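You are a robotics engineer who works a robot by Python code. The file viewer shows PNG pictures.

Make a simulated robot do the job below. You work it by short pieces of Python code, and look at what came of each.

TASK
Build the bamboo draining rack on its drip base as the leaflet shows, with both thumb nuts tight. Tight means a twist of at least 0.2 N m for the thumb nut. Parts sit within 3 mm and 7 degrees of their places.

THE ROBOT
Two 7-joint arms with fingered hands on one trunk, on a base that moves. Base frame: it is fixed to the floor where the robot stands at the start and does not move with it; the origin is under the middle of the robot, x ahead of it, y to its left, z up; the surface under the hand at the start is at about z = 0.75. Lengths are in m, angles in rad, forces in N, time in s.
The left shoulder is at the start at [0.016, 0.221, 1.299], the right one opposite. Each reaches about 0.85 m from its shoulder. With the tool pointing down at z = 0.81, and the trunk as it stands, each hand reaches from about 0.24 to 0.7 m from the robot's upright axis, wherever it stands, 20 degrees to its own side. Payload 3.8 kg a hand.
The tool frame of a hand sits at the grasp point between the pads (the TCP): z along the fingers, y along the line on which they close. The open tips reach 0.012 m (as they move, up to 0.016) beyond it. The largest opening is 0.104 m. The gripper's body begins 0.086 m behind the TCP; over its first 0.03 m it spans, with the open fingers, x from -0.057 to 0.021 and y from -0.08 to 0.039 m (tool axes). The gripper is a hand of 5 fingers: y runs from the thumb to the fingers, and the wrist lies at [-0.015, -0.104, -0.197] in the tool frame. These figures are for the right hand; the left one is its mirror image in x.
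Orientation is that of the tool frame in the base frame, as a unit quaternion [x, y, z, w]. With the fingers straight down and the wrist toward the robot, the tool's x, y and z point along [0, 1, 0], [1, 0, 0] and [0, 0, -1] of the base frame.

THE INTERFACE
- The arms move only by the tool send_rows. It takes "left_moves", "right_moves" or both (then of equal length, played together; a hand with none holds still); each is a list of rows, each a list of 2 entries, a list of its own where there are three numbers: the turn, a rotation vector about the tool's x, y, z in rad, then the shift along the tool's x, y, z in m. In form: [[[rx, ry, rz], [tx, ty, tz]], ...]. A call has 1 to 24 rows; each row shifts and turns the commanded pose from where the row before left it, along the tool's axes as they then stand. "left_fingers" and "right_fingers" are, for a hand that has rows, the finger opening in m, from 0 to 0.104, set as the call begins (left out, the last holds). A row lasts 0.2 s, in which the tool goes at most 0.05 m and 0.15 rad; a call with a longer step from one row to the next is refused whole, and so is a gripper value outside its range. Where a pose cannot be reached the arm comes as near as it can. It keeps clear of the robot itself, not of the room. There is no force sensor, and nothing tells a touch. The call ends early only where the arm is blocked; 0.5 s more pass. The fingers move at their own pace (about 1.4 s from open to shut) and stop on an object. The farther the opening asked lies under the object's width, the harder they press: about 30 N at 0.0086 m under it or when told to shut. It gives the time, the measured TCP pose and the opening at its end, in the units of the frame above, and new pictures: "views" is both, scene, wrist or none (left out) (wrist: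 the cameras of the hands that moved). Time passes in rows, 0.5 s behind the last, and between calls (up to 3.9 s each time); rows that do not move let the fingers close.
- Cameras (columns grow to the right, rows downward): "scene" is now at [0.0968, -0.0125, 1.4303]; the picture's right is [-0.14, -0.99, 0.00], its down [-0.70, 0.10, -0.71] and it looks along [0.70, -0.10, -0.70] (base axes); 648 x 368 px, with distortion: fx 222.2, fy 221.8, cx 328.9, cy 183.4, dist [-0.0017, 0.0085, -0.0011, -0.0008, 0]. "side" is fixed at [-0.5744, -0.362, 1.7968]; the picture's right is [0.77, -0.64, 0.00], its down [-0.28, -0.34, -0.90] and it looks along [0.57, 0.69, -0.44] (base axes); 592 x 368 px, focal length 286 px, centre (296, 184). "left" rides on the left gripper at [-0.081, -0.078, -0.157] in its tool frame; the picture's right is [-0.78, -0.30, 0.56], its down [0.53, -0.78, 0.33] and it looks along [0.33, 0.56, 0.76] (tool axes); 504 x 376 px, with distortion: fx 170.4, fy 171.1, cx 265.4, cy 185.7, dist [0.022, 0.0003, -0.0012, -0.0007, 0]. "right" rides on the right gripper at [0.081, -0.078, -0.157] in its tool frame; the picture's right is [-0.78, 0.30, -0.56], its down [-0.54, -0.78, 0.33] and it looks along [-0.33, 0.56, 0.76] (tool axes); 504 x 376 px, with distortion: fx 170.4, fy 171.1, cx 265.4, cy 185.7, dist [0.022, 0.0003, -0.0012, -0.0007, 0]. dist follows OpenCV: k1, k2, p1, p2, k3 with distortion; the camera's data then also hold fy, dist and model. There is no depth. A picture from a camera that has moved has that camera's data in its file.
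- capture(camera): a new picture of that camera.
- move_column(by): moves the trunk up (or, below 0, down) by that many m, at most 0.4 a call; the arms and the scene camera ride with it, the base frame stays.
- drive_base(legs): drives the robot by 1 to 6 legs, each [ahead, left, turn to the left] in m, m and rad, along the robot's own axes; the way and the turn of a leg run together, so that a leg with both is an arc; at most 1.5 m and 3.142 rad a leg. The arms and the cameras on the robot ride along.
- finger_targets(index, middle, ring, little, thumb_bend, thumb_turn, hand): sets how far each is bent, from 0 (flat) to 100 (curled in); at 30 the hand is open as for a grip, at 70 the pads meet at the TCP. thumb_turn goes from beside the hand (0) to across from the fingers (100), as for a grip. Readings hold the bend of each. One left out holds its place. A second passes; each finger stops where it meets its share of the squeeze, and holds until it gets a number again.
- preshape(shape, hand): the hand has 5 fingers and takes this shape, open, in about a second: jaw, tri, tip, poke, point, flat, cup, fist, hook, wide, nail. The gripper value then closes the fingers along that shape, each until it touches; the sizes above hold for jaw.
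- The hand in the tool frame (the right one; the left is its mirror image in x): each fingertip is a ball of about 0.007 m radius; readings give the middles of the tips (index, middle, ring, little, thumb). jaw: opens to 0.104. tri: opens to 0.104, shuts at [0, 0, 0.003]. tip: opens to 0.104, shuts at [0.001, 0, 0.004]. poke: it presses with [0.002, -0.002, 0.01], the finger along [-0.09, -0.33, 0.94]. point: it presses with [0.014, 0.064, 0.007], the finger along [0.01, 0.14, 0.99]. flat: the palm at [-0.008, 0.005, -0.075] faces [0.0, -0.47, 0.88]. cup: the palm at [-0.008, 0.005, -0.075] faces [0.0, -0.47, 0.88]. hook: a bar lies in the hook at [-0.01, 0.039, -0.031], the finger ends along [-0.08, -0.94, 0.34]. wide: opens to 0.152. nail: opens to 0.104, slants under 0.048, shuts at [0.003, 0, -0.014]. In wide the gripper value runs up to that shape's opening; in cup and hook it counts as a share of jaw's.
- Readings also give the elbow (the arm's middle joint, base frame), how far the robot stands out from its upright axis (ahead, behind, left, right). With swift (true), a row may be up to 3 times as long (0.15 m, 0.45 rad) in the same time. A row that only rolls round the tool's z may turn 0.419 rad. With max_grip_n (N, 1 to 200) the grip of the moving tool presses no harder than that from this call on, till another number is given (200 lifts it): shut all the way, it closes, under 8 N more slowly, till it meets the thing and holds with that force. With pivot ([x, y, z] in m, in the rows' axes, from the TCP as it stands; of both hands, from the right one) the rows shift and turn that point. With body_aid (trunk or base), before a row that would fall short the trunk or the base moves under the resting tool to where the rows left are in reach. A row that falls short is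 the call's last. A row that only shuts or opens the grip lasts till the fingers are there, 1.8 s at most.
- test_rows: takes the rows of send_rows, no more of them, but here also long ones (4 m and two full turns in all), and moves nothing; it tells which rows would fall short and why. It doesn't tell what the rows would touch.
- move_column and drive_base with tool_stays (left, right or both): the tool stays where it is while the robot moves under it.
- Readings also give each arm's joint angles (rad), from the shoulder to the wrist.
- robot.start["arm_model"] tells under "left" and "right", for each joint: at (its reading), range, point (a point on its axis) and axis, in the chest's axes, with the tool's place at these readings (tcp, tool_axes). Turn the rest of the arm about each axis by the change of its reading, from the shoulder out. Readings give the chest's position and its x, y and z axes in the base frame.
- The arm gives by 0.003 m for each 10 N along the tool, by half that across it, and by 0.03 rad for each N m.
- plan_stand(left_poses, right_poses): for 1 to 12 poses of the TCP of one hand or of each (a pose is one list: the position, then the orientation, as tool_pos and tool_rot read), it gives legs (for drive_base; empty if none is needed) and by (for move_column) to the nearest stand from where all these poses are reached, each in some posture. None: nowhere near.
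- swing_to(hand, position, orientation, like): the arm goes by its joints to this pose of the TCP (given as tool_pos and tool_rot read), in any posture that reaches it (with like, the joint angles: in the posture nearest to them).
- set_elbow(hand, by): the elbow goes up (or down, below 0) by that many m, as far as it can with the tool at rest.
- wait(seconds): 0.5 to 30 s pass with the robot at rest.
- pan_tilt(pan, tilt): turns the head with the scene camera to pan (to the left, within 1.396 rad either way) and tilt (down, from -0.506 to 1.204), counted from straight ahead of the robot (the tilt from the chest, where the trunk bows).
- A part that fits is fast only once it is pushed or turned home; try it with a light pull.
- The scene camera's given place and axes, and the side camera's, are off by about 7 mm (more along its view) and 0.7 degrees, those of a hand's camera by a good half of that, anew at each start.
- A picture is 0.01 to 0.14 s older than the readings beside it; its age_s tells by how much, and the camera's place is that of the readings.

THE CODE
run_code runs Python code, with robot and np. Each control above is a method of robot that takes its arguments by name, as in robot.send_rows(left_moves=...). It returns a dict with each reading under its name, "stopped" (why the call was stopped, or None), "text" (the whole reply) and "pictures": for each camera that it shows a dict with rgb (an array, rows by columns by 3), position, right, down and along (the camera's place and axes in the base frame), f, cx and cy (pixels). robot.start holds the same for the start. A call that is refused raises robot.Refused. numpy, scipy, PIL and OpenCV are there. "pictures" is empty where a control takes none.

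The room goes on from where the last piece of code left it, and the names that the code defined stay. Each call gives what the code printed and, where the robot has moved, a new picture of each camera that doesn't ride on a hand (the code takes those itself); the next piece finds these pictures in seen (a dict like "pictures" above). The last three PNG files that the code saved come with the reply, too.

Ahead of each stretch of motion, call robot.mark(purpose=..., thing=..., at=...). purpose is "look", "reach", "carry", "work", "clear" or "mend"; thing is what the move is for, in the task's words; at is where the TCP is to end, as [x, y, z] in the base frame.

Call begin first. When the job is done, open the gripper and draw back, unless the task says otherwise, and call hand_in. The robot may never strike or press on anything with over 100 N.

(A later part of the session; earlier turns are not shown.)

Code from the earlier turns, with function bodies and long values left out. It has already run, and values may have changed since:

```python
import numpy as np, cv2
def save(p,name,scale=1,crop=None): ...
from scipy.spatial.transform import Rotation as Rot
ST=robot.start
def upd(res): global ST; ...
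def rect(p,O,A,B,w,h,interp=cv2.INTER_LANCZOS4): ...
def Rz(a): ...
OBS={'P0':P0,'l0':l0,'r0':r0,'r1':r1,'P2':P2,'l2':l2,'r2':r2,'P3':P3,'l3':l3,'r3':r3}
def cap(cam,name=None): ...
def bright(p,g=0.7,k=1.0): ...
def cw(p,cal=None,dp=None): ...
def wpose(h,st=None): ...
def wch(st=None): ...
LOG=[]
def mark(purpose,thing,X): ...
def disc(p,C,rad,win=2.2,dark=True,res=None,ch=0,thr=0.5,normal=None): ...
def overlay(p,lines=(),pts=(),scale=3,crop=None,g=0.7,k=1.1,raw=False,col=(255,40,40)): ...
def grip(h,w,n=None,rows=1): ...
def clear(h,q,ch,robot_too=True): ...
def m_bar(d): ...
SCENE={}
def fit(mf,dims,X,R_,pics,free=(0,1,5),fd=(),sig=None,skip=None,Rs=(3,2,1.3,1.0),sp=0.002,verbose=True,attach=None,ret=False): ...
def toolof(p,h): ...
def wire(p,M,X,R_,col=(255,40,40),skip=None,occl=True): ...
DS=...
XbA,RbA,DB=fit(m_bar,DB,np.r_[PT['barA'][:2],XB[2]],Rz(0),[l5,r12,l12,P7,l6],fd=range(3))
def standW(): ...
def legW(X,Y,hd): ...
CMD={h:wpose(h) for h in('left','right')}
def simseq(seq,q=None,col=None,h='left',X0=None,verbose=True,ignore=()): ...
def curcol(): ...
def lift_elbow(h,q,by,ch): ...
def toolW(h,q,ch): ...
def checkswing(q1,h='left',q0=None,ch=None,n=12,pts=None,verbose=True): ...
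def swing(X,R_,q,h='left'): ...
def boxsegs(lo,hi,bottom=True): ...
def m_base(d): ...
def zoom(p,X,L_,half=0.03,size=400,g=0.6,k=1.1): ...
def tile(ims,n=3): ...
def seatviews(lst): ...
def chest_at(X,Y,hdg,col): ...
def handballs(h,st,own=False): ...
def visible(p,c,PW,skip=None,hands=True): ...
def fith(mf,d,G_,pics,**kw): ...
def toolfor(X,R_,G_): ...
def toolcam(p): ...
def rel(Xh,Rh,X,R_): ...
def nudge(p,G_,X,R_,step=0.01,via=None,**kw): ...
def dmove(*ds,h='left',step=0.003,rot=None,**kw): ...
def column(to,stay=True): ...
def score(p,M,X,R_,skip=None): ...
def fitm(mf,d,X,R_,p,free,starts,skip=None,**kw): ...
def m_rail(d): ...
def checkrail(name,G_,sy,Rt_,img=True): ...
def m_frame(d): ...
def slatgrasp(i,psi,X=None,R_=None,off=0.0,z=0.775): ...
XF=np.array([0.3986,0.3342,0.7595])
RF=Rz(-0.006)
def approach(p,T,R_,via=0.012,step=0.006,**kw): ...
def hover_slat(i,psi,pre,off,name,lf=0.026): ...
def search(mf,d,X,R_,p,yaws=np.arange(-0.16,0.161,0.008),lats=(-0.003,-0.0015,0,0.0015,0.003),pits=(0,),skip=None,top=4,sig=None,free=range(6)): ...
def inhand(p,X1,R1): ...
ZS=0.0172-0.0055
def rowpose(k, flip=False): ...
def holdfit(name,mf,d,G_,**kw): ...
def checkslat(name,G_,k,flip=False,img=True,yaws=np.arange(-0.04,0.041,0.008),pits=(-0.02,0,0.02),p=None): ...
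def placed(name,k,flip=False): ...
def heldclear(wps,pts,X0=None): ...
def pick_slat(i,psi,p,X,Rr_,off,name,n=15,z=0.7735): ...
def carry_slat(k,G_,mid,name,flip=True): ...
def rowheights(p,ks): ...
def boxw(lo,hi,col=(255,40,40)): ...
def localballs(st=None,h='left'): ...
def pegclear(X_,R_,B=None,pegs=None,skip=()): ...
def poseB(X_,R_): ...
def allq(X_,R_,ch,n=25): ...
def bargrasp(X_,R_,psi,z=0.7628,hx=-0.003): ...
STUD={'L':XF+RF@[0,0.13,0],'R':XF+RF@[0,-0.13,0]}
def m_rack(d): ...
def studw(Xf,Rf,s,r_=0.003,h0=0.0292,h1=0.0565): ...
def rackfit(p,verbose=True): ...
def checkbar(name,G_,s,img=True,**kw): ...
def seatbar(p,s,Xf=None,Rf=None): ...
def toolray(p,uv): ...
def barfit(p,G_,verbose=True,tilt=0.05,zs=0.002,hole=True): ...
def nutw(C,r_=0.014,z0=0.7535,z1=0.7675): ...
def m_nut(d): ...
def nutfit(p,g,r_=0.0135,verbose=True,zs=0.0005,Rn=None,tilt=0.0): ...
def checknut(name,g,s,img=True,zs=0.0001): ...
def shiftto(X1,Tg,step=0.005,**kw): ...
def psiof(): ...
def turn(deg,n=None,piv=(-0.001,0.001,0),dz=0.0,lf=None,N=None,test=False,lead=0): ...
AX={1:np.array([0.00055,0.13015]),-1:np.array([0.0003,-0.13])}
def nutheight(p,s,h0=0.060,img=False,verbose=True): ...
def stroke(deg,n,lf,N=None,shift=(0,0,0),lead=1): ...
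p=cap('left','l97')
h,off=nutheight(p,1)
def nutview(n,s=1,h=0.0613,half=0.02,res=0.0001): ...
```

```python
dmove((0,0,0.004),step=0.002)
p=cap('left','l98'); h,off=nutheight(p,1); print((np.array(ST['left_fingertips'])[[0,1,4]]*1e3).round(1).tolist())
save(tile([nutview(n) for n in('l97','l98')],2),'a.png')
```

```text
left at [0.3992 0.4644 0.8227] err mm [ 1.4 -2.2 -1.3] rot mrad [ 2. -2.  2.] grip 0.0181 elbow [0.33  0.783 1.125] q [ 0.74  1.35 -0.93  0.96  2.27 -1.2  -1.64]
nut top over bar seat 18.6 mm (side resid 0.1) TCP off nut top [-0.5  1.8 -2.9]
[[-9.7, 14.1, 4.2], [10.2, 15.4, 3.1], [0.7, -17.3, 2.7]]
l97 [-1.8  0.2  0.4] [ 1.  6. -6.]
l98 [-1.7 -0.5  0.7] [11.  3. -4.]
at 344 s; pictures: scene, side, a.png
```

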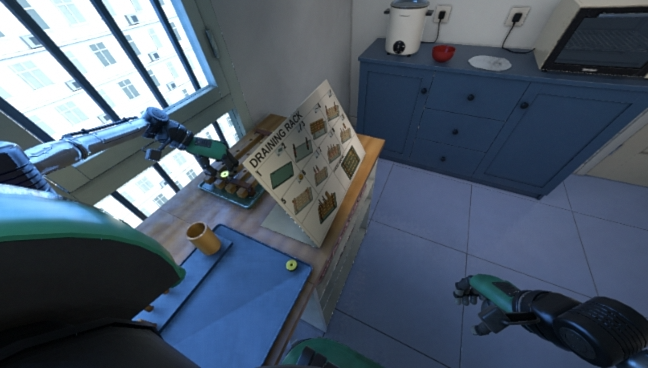

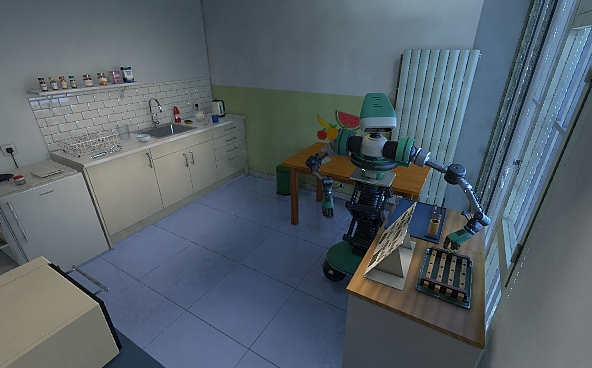

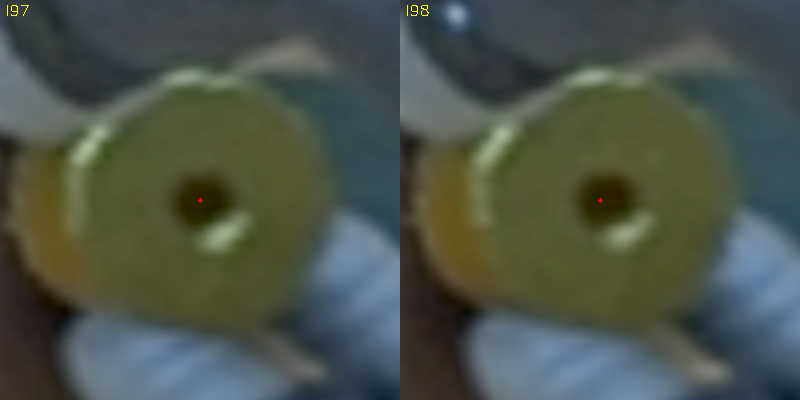

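```python
dmove((0,0,-0.004),step=0.002)
p=cap('left','l99'); h,off=nutheight(p,1)
def nutface(n,s=1,half=0.016,res=0.0001):
    pp=OBS[n]; pp.pop('occ',None); Xf,Rf=rackfit(pp,False); C=Xf+Rf@np.r_[AX[s],0.0613]; d=disc(pp,C,0.0028,win=3.2,ch=0); C=C+d[1]; N_=int(2*half/res)
    return rect({**cw(pp),'rgb':pp['rgb'].astype(np.float32)},C+[half,half,0],np.array([0,-2*half,0]),np.array([-2*half,0,0]),N_,N_,cv2.INTER_CUBIC)
F={n:nutface(n)[...,1] for n in('l92','l94','l96','l93','l95','l97','l99')}
def norm(a,k=4): 
    yy,xx=np.mgrid[:320,:320]; r_=np.hypot(xx-160,yy-160); m=(r_>45)&(r_<120); return np.clip(128+(a/np.median(a[m])-1)*128*k,0,255).astype(np.uint8)
ims=[norm(F['l94']/F['l96'],5),norm(F['l92']/F['l96'],5),norm(F['l94'],2),norm(F['l96'],2),norm(F['l93'],6),norm(F['l95'],6),norm(F['l97'],6),norm(F['l99'],6)]
save(tile([np.dstack([i]*3) for i in ims],4),'a.png')
nutview('l99');
```

```text
left at [0.3979 0.4643 0.8187] err mm [ 0.1 -2.2 -1.3] rot mrad [-0.  2.  0.] grip 0.0181 elbow [0.331 0.779 1.123] q [ 0.74  1.34 -0.93  0.96  2.27 -1.2  -1.64]
nut top over bar seat 19.3 mm (side resid 0.2) TCP off nut top [-0.5  1.1 -4.1]
l99 [-1.4  0.1 -0.1] [ 2.  4. -4.]
at 344 s; pictures: scene, side, a.png
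```

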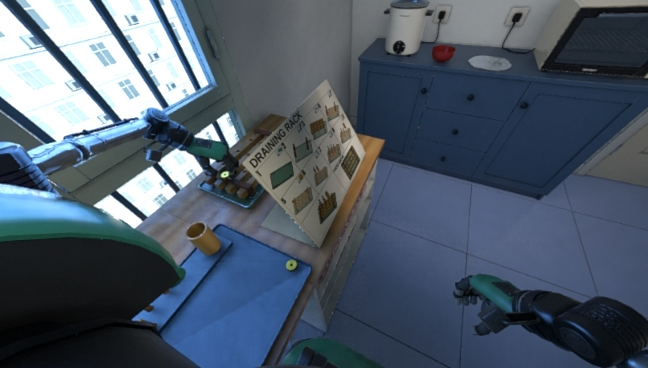

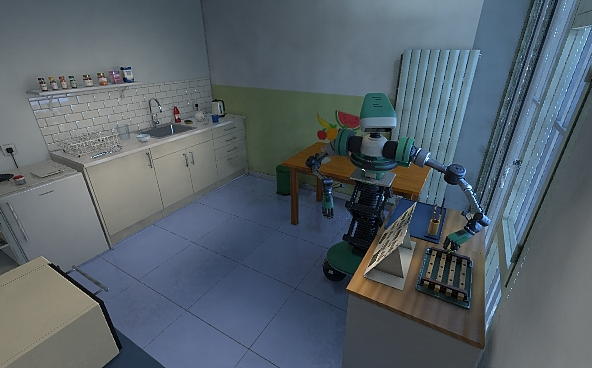

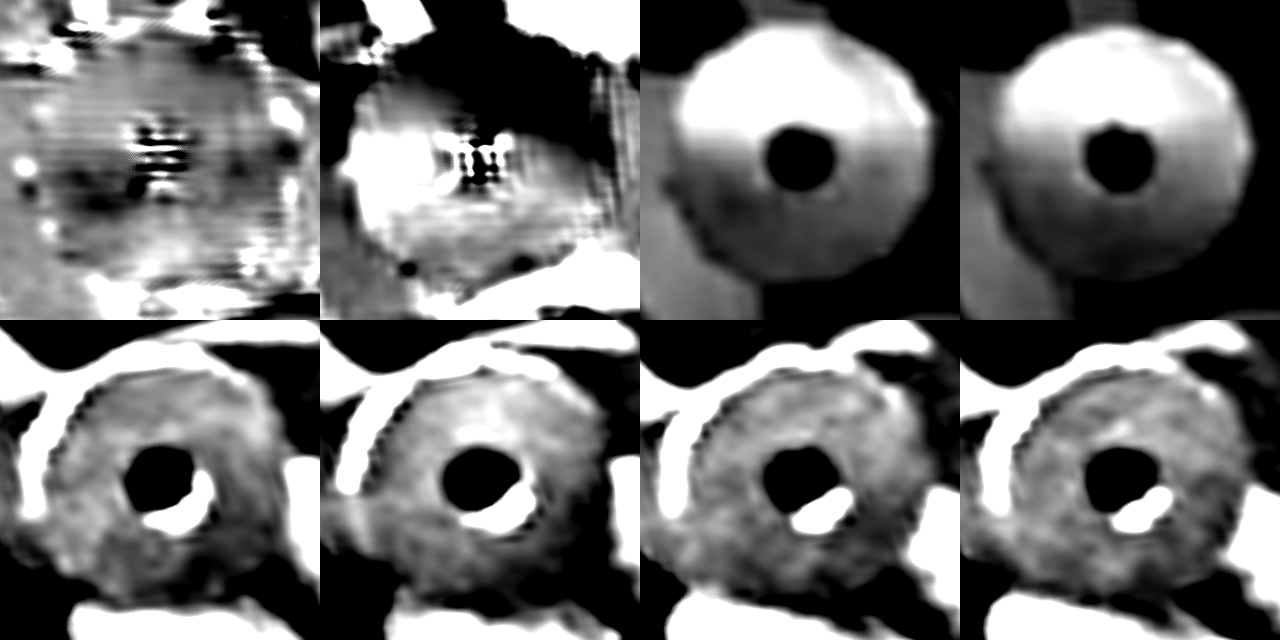

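```python
def nutray(p,s):
    p.pop('occ',None); Xf,Rf=rackfit(p,False); C=Xf+Rf@np.r_[AX[s],0.060]; c=cw(p)
    d=disc(p,C,0.0028,win=3.2,ch=0); X_=C+(d[1] if d is not None else 0)
    X1,_,dd=fitp(m_nut,[0.0135,0.008],X_,Rf,[p],free=(0,1),fd=(0,),skip='held',sig=[.002,.002,1,1,1,1,0.0005],pts=[((0,0,0),d[0],3.)] if d is not None else [],verbose=False,Rs=(2,1.3,1.0))
    o=Rf.T@(c['position']-Xf); v=Rf.T@(X1-c['position']); return o,v/np.linalg.norm(v)
def nuttri(names,s):
    A=np.zeros((3,3));b=np.zeros(3); rs=[nutray(OBS[n],s) for n in names]
    for o,v in rs: M=np.eye(3)-np.outer(v,v); A+=M;b+=M@o
    x=np.linalg.solve(A,b); print(names,'nut xy',((x[:2]-[0,s*0.13])*1e3).round(2),'top over bar %.2f'%((x[2]-ZS-DS[2]-DB[2])*1e3),'resid',[round(float(np.linalg.norm(np.cross(x-o,v)))*1e3,2) for o,v in rs]); return x
grip('left',0.034); p=cap('left','l100')
stroke(-172,13,0.034,shift=(0.0005,-0.0003,0.001),lead=0)
p=cap('left','l101'); h,off=nutheight(p,1)
nuttri(('l100','l101'),1); nuttri(('l92','l93'),1); nuttri(('l93','l94'),1); nuttri(('l96','l97'),1);
save(tile([nutview(n) for n in('l100','l101','l96')]),'a.png')
```

```text
left grip 0.0344 bend [57.0, 57.0, 96.0, 97.0, 56.0, 100.0] tips [[-8.6, 24.2, 4.6], [9.2, 24.4, 4.3], [25.0, -7.1, -55.3], [37.2, -7.0, -63.1], [0.0, -25.4, 2.9]]
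psi 28.1 at [0.399  0.4651 0.8195] zax [-0.002  0.004] grip 0.0344 tips [[-8.6, 24.2, 4.6], [9.2, 24.4, 4.3], [0.0, -25.4, 2.9]] q [ 0.72  1.16 -0.78  1.4   0.73 -1.78  2.17] t 349.4
nut top over bar seat 16.7 mm (side resid 0.0) TCP off nut top [-1.7 -0.5  0.1]
('l100', 'l101') nut xy [ 0.43 -0.43] top over bar 17.54 resid [0.01, 0.01]
('l92', 'l93') nut xy [0.49 0.17] top over bar 18.01 resid [0.27, 0.27]
('l93', 'l94') nut xy [0.45 0.13] top over bar 17.94 resid [0.24, 0.24]
('l96', 'l97') nut xy [0.43 0.11] top over bar 17.95 resid [0.1, 0.1]
l100 [-1.6  0.2 -0.5] [ 2.  3. -5.]
l101 [-0.2  1.5 -0.1] [-4.  5. -4.]
l96 [-2.4  0.7  0.4] [-2.  4. -3.]
at 349 s; pictures: scene, side, a.png
```

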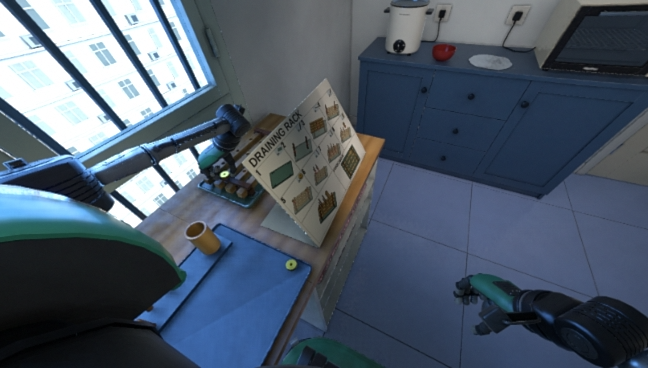

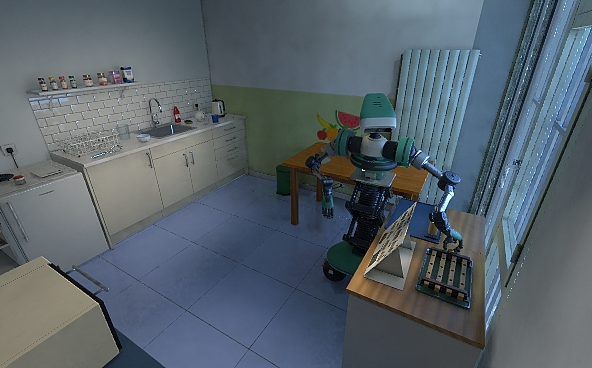

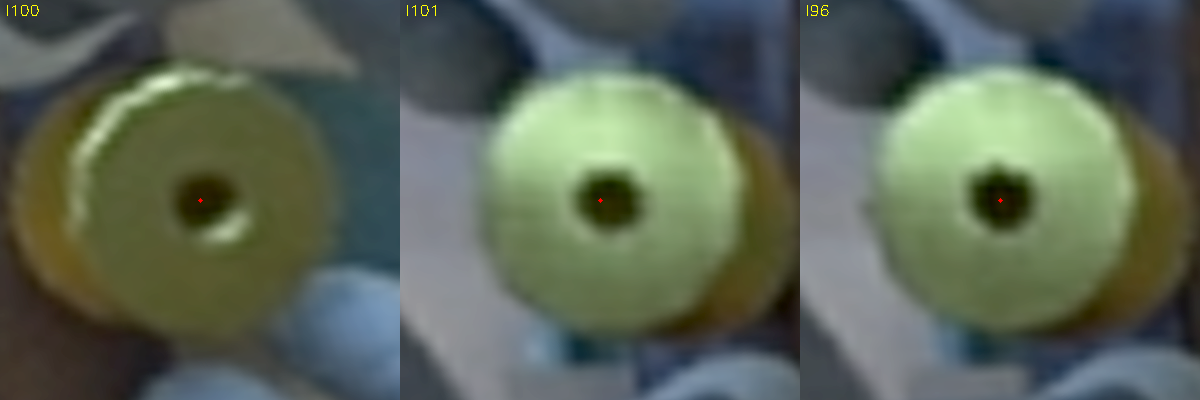

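```python
CNT=[102]
def nm_(): CNT[0]+=1; return 'l%d'%(CNT[0]-1)
def cycle(s,deg=172,N=15,down=0.001,up=0.0005,nf=15,nb=13,back=True):
    stroke(deg,nf,0.0,N=N,shift=(0,0,-down)); n0=nm_(); cap('left',n0)
    rows=[[[0,0,0],[0,0,0]]]; upd(robot.send_rows(left_moves=rows,left_fingers=0.034)); a=nm_(); cap('left',a)
    if not back: return n0,a
    stroke(-deg,nb,0.034,shift=(0,0,up),lead=0); b=nm_(); cap('left',b)
    x=nuttri((a,b),s); nutheight(OBS[b],s); return n0,a,b
r1=cycle(1); r2=cycle(1)
save(tile([nutview(n) for n in r1+r2]),'a.png')
```

```text
psi -144.0 at [0.398  0.464  0.8187] zax [-0.005 -0.007] grip 0.018 tips [[-8.7, 15.3, 4.4], [8.9, 13.2, 2.7], [-0.1, -18.5, 3.2]] q [ 0.72  1.34 -0.91  0.95  2.26 -1.21 -1.65] t 353.7
psi 28.5 at [0.3996 0.4669 0.8187] zax [0. 0.] grip 0.033 tips [[-9.1, 25.4, 4.2], [8.8, 24.7, 4.3], [0.4, -24.8, 3.7]] q [ 0.72  1.15 -0.8   1.39  0.74 -1.77  2.18] t 358.8
('l103', 'l104') nut xy [ 0.42 -0.16] top over bar 17.18 resid [0.05, 0.05]
nut top over bar seat 16.7 mm (side resid 0.0) TCP off nut top [-0.4 -0.1 -1.5]
psi -143.9 at [0.3977 0.4642 0.8173] zax [-0.012 -0.004] grip 0.0148 tips [[-10.5, 13.2, 5.0], [9.1, 12.4, 4.1], [-1.3, -18.0, 3.2]] q [ 0.7   1.33 -0.87  0.94  2.25 -1.22 -1.64] t 363.1
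psi 28.2 at [0.3989 0.4641 0.8184] zax [-0.004 -0.002] grip 0.0341 tips [[-9.0, 24.3, 4.2], [7.4, 23.5, 4.1], [-1.0, -26.2, 3.0]] q [ 0.72  1.16 -0.79  1.39  0.74 -1.76  2.18] t 368.3
('l106', 'l107') nut xy [ 0.4  -0.09] top over bar 16.73 resid [0.0, 0.0]
nut top over bar seat 16.4 mm (side resid 0.1) TCP off nut top [-1.1 -1.9 -1.4]
l102 [-2.1 -0.7  1.7] [-0.  1. -2.]
l103 [-1.7 -0.7 -0.3] [ 2.  1. -2.]
l104 [-0.4  0.9 -0.3] [-2.  2. -1.]
l105 [-0.7  1.7  0.5] [-0. -1. -2.]
l106 [-2.2 -0.7 -0.2] [-1.  1. -4.]
l107 [-1.8  1.7  1.1] [-1.  6. -3.]
at 368 s; pictures: scene, side, a.png
```

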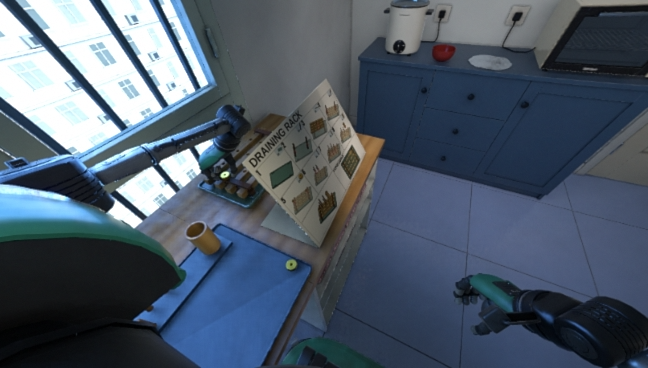

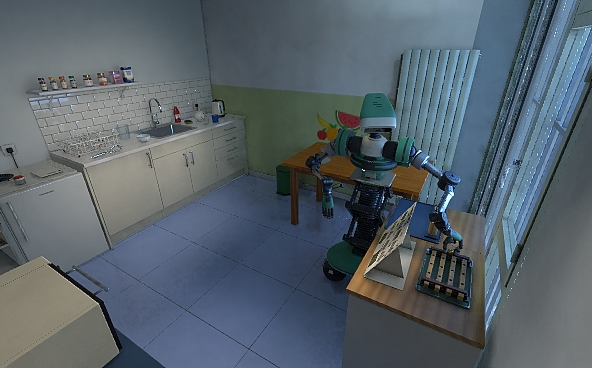

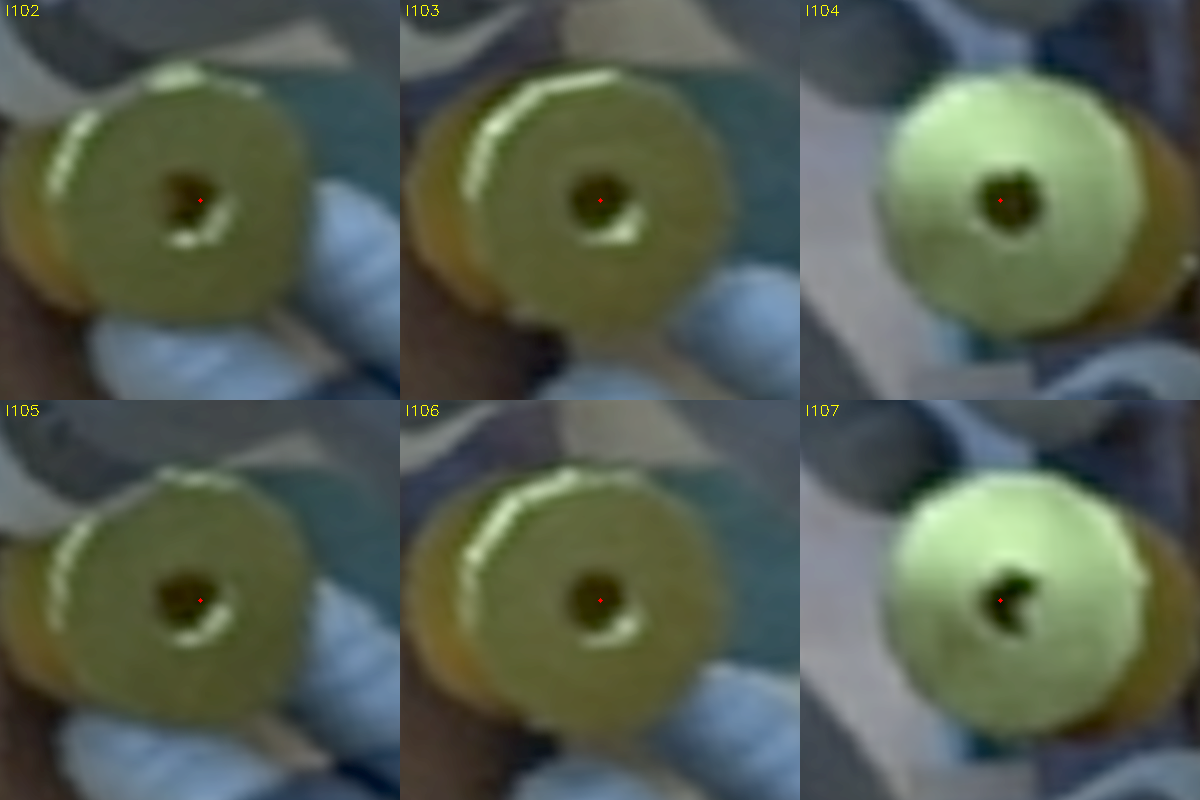

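```python
r1=cycle(1,down=-0.0008,up=0.0,nf=13,nb=12); r2=cycle(1,down=0.0003,up=0.0,nf=13,nb=12)
save(tile([nutview(n) for n in r1+r2]),'a.png')
```

```text
psi -143.6 at [0.3983 0.4639 0.8187] zax [-0.004  0.001] grip 0.018 tips [[-9.0, 14.3, 3.7], [8.5, 16.2, 4.6], [0.4, -17.2, 2.1]] q [ 0.71  1.34 -0.88  0.96  2.25 -1.21 -1.63] t 372.5
psi 28.1 at [0.3992 0.4664 0.8191] zax [-0.004 -0.002] grip 0.0332 tips [[-8.8, 23.7, 4.5], [8.8, 24.4, 3.6], [-0.4, -24.3, 2.8]] q [ 0.66  1.13 -0.69  1.39  0.68 -1.79  2.15] t 377.5
('l109', 'l110') nut xy [ 0.41 -0.2 ] top over bar 16.45 resid [0.09, 0.09]
nut top over bar seat 15.9 mm (side resid 0.0) TCP off nut top [-0.1 -0.5 -0.5]
psi -143.9 at [0.3989 0.4648 0.8184] zax [-0.006  0.001] grip 0.0153 tips [[-9.5, 14.2, 4.3], [8.5, 12.8, 3.8], [0.3, -19.1, 2.9]] q [ 0.66  1.32 -0.8   0.95  2.21 -1.23 -1.63] t 381.9
psi 28.2 at [0.3979 0.4648 0.8191] zax [-0.004 -0.   ] grip 0.0353 tips [[-8.7, 24.2, 4.2], [8.7, 23.7, 3.7], [0.3, -25.9, 2.8]] q [ 0.59  1.09 -0.57  1.4   0.62 -1.82  2.11] t 386.4
('l112', 'l113') nut xy [ 0.25 -0.08] top over bar 16.14 resid [0.14, 0.14]
nut top over bar seat 15.7 mm (side resid 0.1) TCP off nut top [-2.1 -0.2 -0.2]
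l108 [-0.   0.2  1. ] [-1.  2. -2.]
l109 [-0.5  0.5  0. ] [-1.  2. -4.]
l110 [-0.5  1.3  1. ] [-4.  3. -4.]
l111 [-1.1 -0.3  1.6] [-1.  5. -6.]
l112 [-0.  -0.5 -0. ] [-2.  6. -6.]
l113 [-0.6 -0.   1.5] [-1.  7. -5.]
at 386 s; pictures: scene, side, a.png
```

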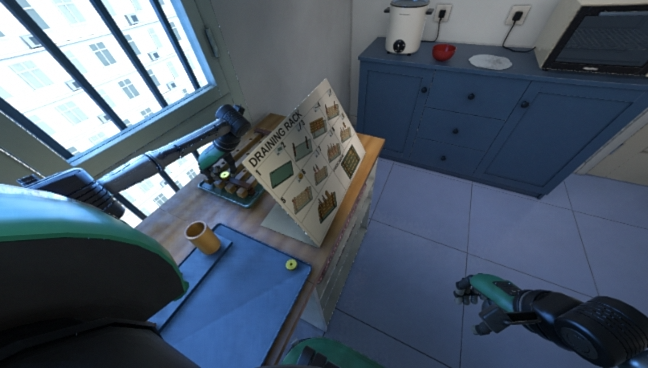

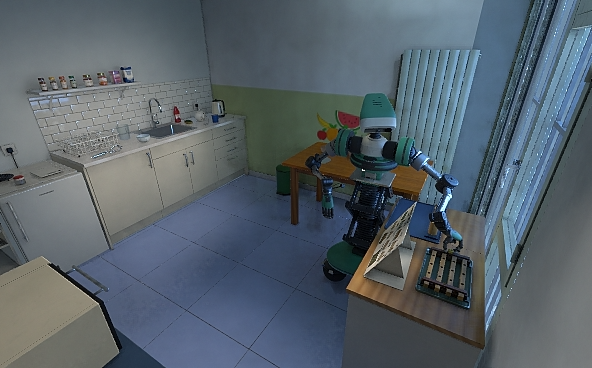

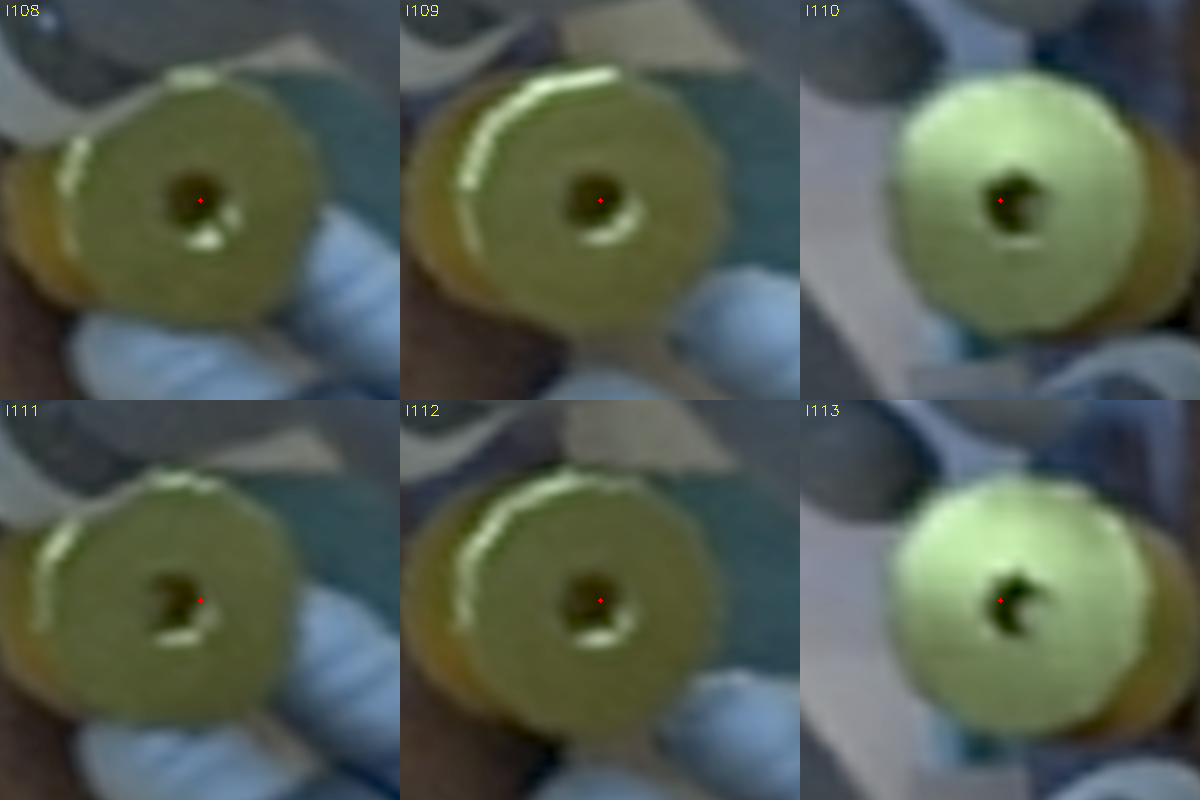

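```python
def nutray(p,s):
    p.pop('occ',None); Xf,Rf=rackfit(p,False); C=Xf+Rf@np.r_[AX[s],0.060]; c=cw(p)
    d=disc(p,C,0.0028,win=3.2,ch=0); X_=C+(d[1] if d is not None and np.linalg.norm(d[1])<0.004 else 0)
    X1,_,dd=fitp(m_nut,[0.0135,0.008],X_,Rf,[p],free=(0,1),fd=(0,),skip='held',sig=[.002,.002,1,1,1,1,0.0005],pts=[],verbose=False,Rs=(1.5,1.3,1.0),sp=0.001)
    o=Rf.T@(c['position']-Xf); v=Rf.T@(X1-c['position']); return o,v/np.linalg.norm(v)
for a in(100,103,106,109,112): nuttri(('l%d'%a,'l%d'%(a+1)),1)
print(clear('left',np.array(ST['left_joint angles']),wch()))
r1=cycle(1,N=20,down=0.0004,up=0.0,nf=15,nb=13); r2=cycle(1,N=20,down=0.0004,up=0.0,nf=15,nb=13)
save(tile([nutview(n) for n in r1+r2]),'a.png')
```

```text
('l100', 'l101') nut xy [ 0.41 -0.4 ] top over bar 17.57 resid [0.03, 0.03]
('l103', 'l104') nut xy [ 0.44 -0.15] top over bar 17.23 resid [0.08, 0.08]
('l106', 'l107') nut xy [ 0.39 -0.16] top over bar 16.67 resid [0.1, 0.1]
('l109', 'l110') nut xy [ 0.48 -0.25] top over bar 16.45 resid [0.11, 0.11]
('l112', 'l113') nut xy [ 0.21 -0.14] top over bar 16.04 resid [0.22, 0.22]
(np.float64(0.058859394244176765), 'wrist-leaflet')
psi -144.0 at [0.3992 0.4645 0.8181] zax [-0.009 -0.007] grip 0.0178 tips [[-9.4, 16.4, 4.1], [9.3, 16.0, 3.0], [0.7, -16.2, 1.8]] q [ 0.62  1.31 -0.74  0.95  2.19 -1.24 -1.63] t 391.3
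psi 28.2 at [0.3965 0.4649 0.8186] zax [-0.002  0.004] grip 0.0363 tips [[-8.9, 24.1, 3.8], [8.1, 23.6, 3.1], [-0.1, -24.6, 1.8]] q [ 0.58  1.07 -0.55  1.39  0.6  -1.83  2.1 ] t 396.3
('l115', 'l116') nut xy [ 0.05 -0.14] top over bar 15.08 resid [0.06, 0.06]
nut top over bar seat 14.7 mm (side resid 0.4) TCP off nut top [-1.9 -0.7  0.2]
psi -143.6 at [0.3974 0.4638 0.8185] zax [-0.01   0.001] grip 0.0197 tips [[-7.7, 13.9, 2.9], [8.8, 13.8, 2.9], [-4.9, -17.9, 2.6]] q [ 0.62  1.31 -0.73  0.95  2.18 -1.24 -1.61] t 401.1
psi 28.4 at [0.3999 0.4649 0.8174] zax [-0.006  0.004] grip 0.0321 tips [[-7.8, 23.8, 3.8], [8.0, 23.8, 4.2], [-0.2, -24.9, 2.2]] q [ 0.56  1.05 -0.5   1.39  0.56 -1.84  2.08] t 406.0
('l118', 'l119') nut xy [ 0.1  -0.16] top over bar 14.94 resid [0.02, 0.02]
nut top over bar seat 14.6 mm (side resid 0.5) TCP off nut top [-0.8 -0.9 -0.7]
l114 [-0.4  0.5 -0.9] [-0.  0. -1.]
l115 [-0.3  0.2  0.5] [ 0.  2. -1.]
l116 [-1.5  0.3  1.5] [-1.  7. -1.]
l117 [-0.4 -0.9  1.4] [ 1.  1. -5.]
l118 [-1.3 -0.5 -0.2] [-0. -0. -6.]
l119 [-0.7  1.2  0.4] [-3.  6. -7.]
at 406 s; pictures: scene, side, a.png
```

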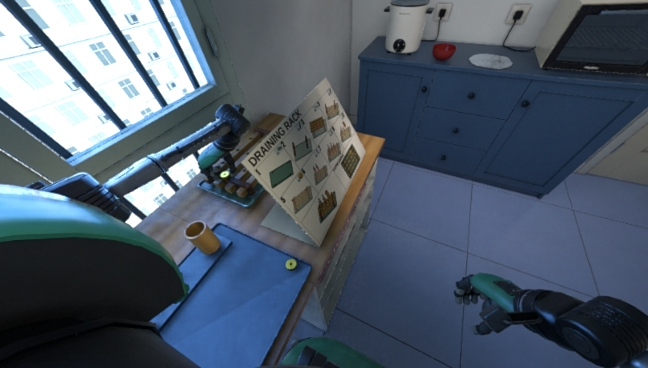

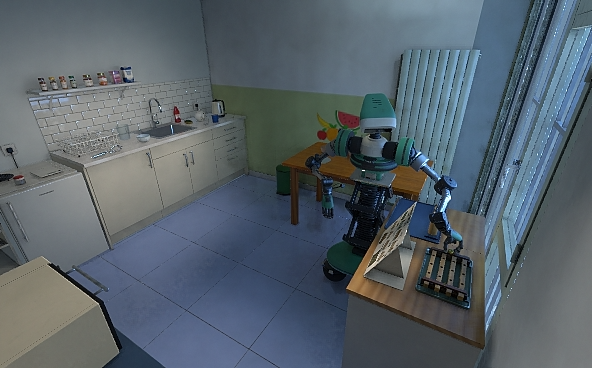

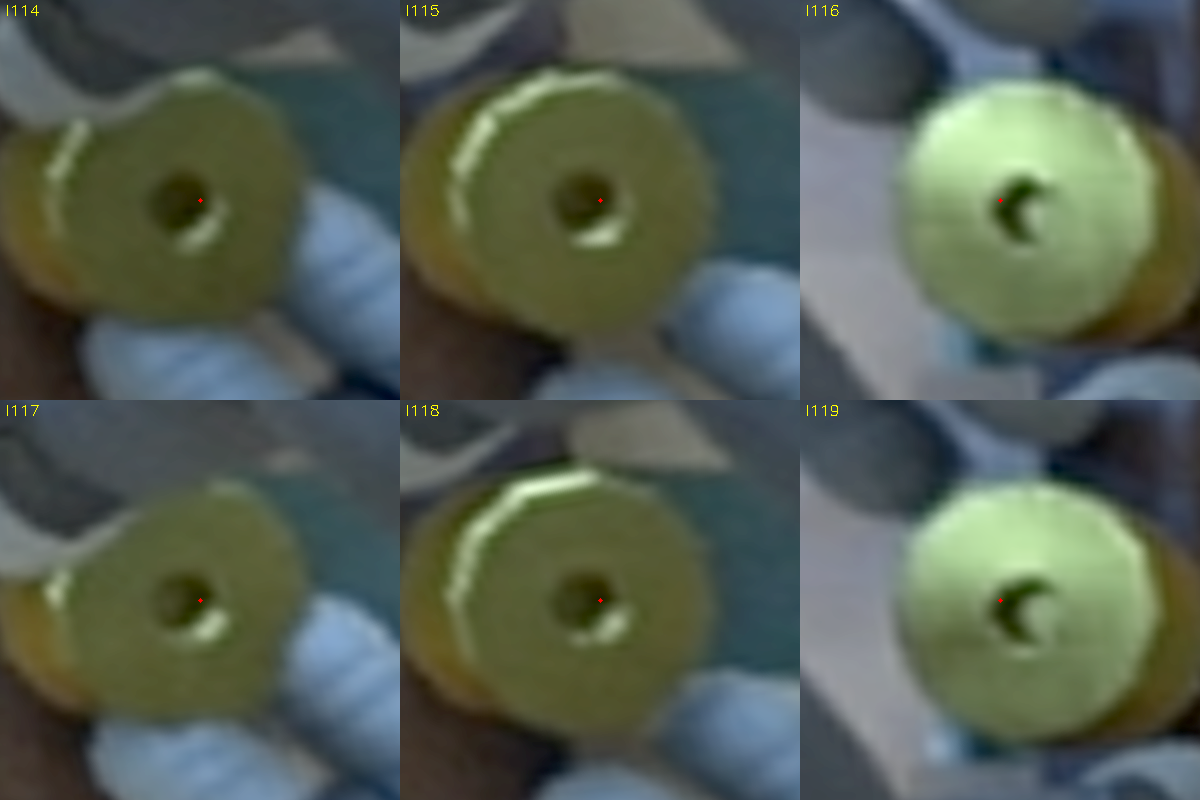

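```python
stroke(60,8,0.0,N=30,shift=(0.0005,0.0005,0))
pa=cap('left','l120'); print(ST['left_bend'])
print(SCENE.keys())
Xf,Rf=rackfit(pa); X1,R1,_=fit(m_bar,DB,Xf+Rf@[0.0003,0.13,ZS+DS[2]+0.001],Rf@Rz(0.015),[pa],free=(2,5),skip='bar1'); print((Rot.from_matrix(R1@Rf.T).as_rotvec()*1e3).round(0))
save(np.hstack([zoom(pa,np.r_[STUD['L'][:2],0.815],[],0.045,500),zoom(pa,np.r_[STUD['L'][:2],0.815],wire(pa,m_bar(DB),X1,R1,skip='bar1'),0.11,500)]),'a.png')
```

```text
psi -30.9 at [0.3989 0.4678 0.8174] zax [-0.001  0.007] grip 0.0128 tips [[-13.3, 17.0, 3.6], [10.6, 10.1, 3.0], [-9.3, -14.0, 2.5]] q [ 0.12  1.58 -0.51  1.75  0.75 -0.98  1.62] t 409.0
[61.0, 69.0, 100.0, 100.0, 64.0, 97.0]
dict_keys(['rack', 'bar1', 'bar-1'])
fit d [-0.  -0.1  0.1  1.6  1.   0.4] dims [0.] sd [0.  0.1 0.1 0.8 0.9 0.4] n/med [(1898, 0.18)]
fit d [ 0.   0.  -1.7  0.   0.   4.6] dims [184.3  18.2   7.8] sd [0.8 2.5] n/med [(175, 0.42)]
[ 0. -0. 20.]
at 409 s; pictures: scene, side, a.png
```

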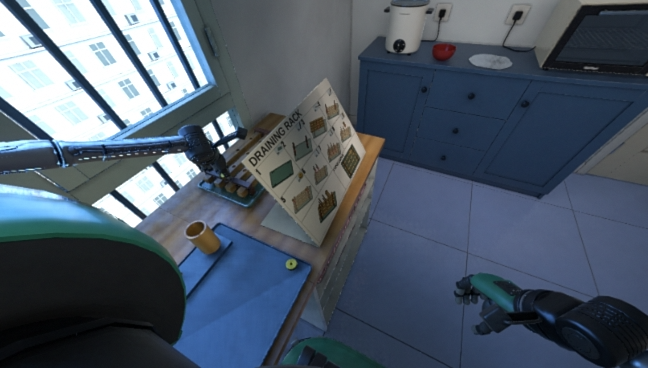

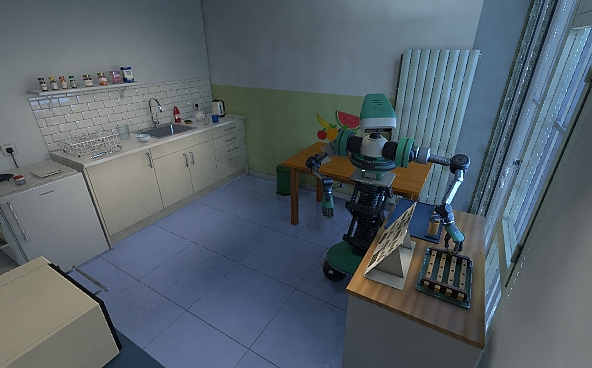

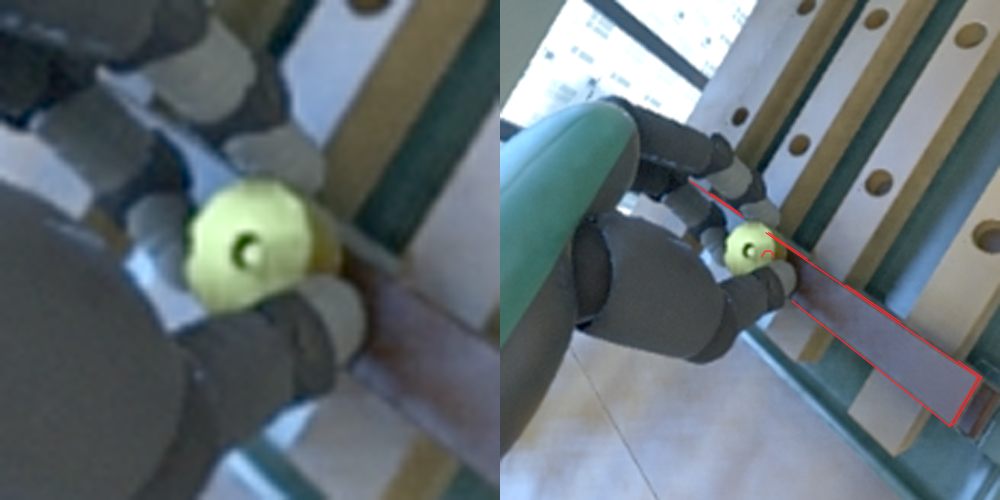

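```python
def relyaw(p):
    p.pop('occ',None); Xf,Rf=rackfit(p,False); Xt,Rt=toolof(p,'left'); return Rf.T@(Xt-Xf),Rf.T@Rt
mark('clear','thumb nut',(0.395,0.48,0.865))
grip('left',0.036); pb=cap('left','l121')
xa,Ra=relyaw(pa); xb,Rb=relyaw(pb); dr=Rot.from_matrix(Rb@Ra.T).as_rotvec(); print('spring back mrad',(dr*1e3).round(1),'mm',((xb-xa)*1e3).round(1),'torque ~',round(-dr[2]/0.03,2),'psi',psiof())
for a,b in((102,103),(105,106),(108,109),(111,112),(114,115),(117,118)):
    xa,Ra=relyaw(OBS['l%d'%a]); xb,Rb=relyaw(OBS['l%d'%b]); print(a,(Rot.from_matrix(Rb@Ra.T).as_rotvec()*1e3).round(1),((xb-xa)*1e3).round(1))
nuttri(('l121','l118'),1)
save(tile([nutview(n) for n in('l119','l121')],2),'a.png')
```

```text
left grip 0.0358 bend [56.0, 56.0, 95.0, 97.0, 56.0, 100.0] tips [[-8.8, 25.2, 4.3], [8.3, 25.6, 3.5], [25.4, -7.1, -56.0], [36.0, -9.4, -62.8], [-1.4, -26.6, 3.2]]
spring back mrad [ -2.4   1.5 -18. ] mm [ 1.  -2.4  1. ] torque ~ 0.6 psi -31.80220282215112
102 [ 2.1 -1.9  2.4] [-0.2  1.3  0.2]
105 [ 5.  -4.7  3.9] [ 0.4  2.3 -0.5]
108 [-1.2  1.6  0.2] [-0.3  0.6  1.7]
111 [ 5.8 -1.7  4. ] [0.5 2.1 0.2]
114 [ 1.2 -2.5  3.5] [-1.3  0.7  0.7]
117 [ 2.4  0.3 -3.7] [-0.3  0.6  0.8]
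('l121', 'l118') nut xy [0.21 0.18] top over bar 15.53 resid [0.1, 0.1]
l119 [-0.7  1.2  0.4] [-3.  6. -7.]
l121 [ 0.6 -1.1  0.1] [ 1.  1. -2.]
at 411 s; pictures: scene, side, a.png
```

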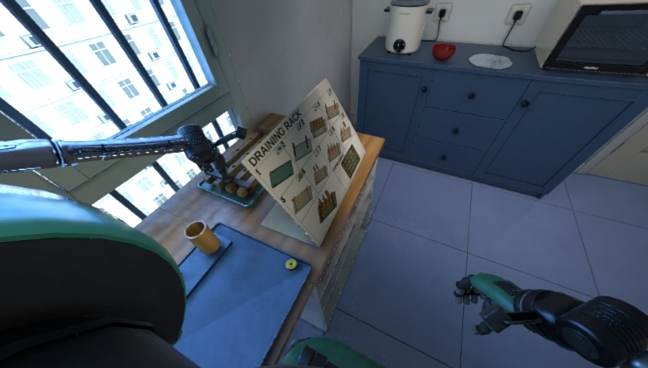

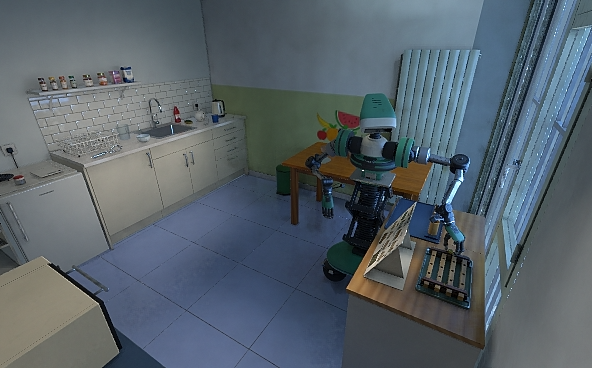

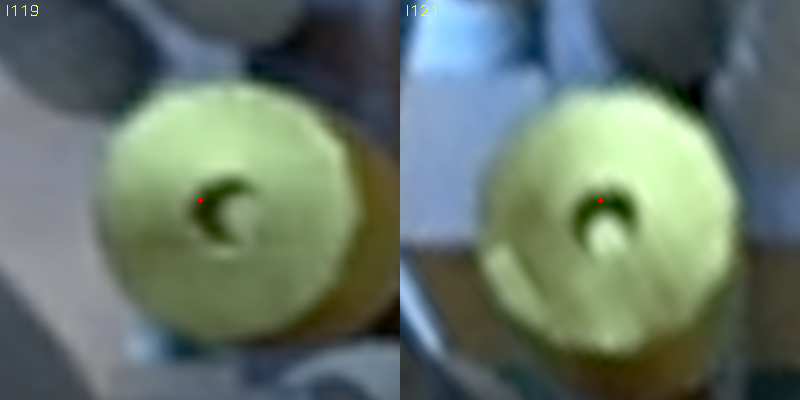

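```python
LF=[np.array([(0.03,0.543,0.757),(0.188,0.543,1.016),(0.188,0.125,1.016),(0.03,0.125,0.757),(0.03,0.543,0.757)]),np.array([(0.03,0.543,0.75),(0.225,0.543,0.75)])]
LF=[np.vstack([np.linspace(a,b,30) for a,b in zip(L[:-1],L[1:])]) for L in LF]
def front(p,L): 
    c=cw(p); k=((L-c['position'])@c['along'])/np.linalg.norm(L-c['position'],axis=1)>0.35
    return [L[r_] for r_ in np.split(np.arange(len(L)),np.nonzero(np.diff(k))[0]+1) if k[r_[0]] and len(r_)>1]
ims=[overlay(OBS[n],sum([front(OBS[n],L) for L in LF],[]),[],1.3,None,0.6) for n in('l85','l72','l75','l71')]
save(tile(ims,2),'a.png')
P=cap('scene'); save(overlay(P,LF,[],4,(220,60,400,320),0.6),'b.png')
```

```text
at 411 s; pictures: a.png, b.png
```

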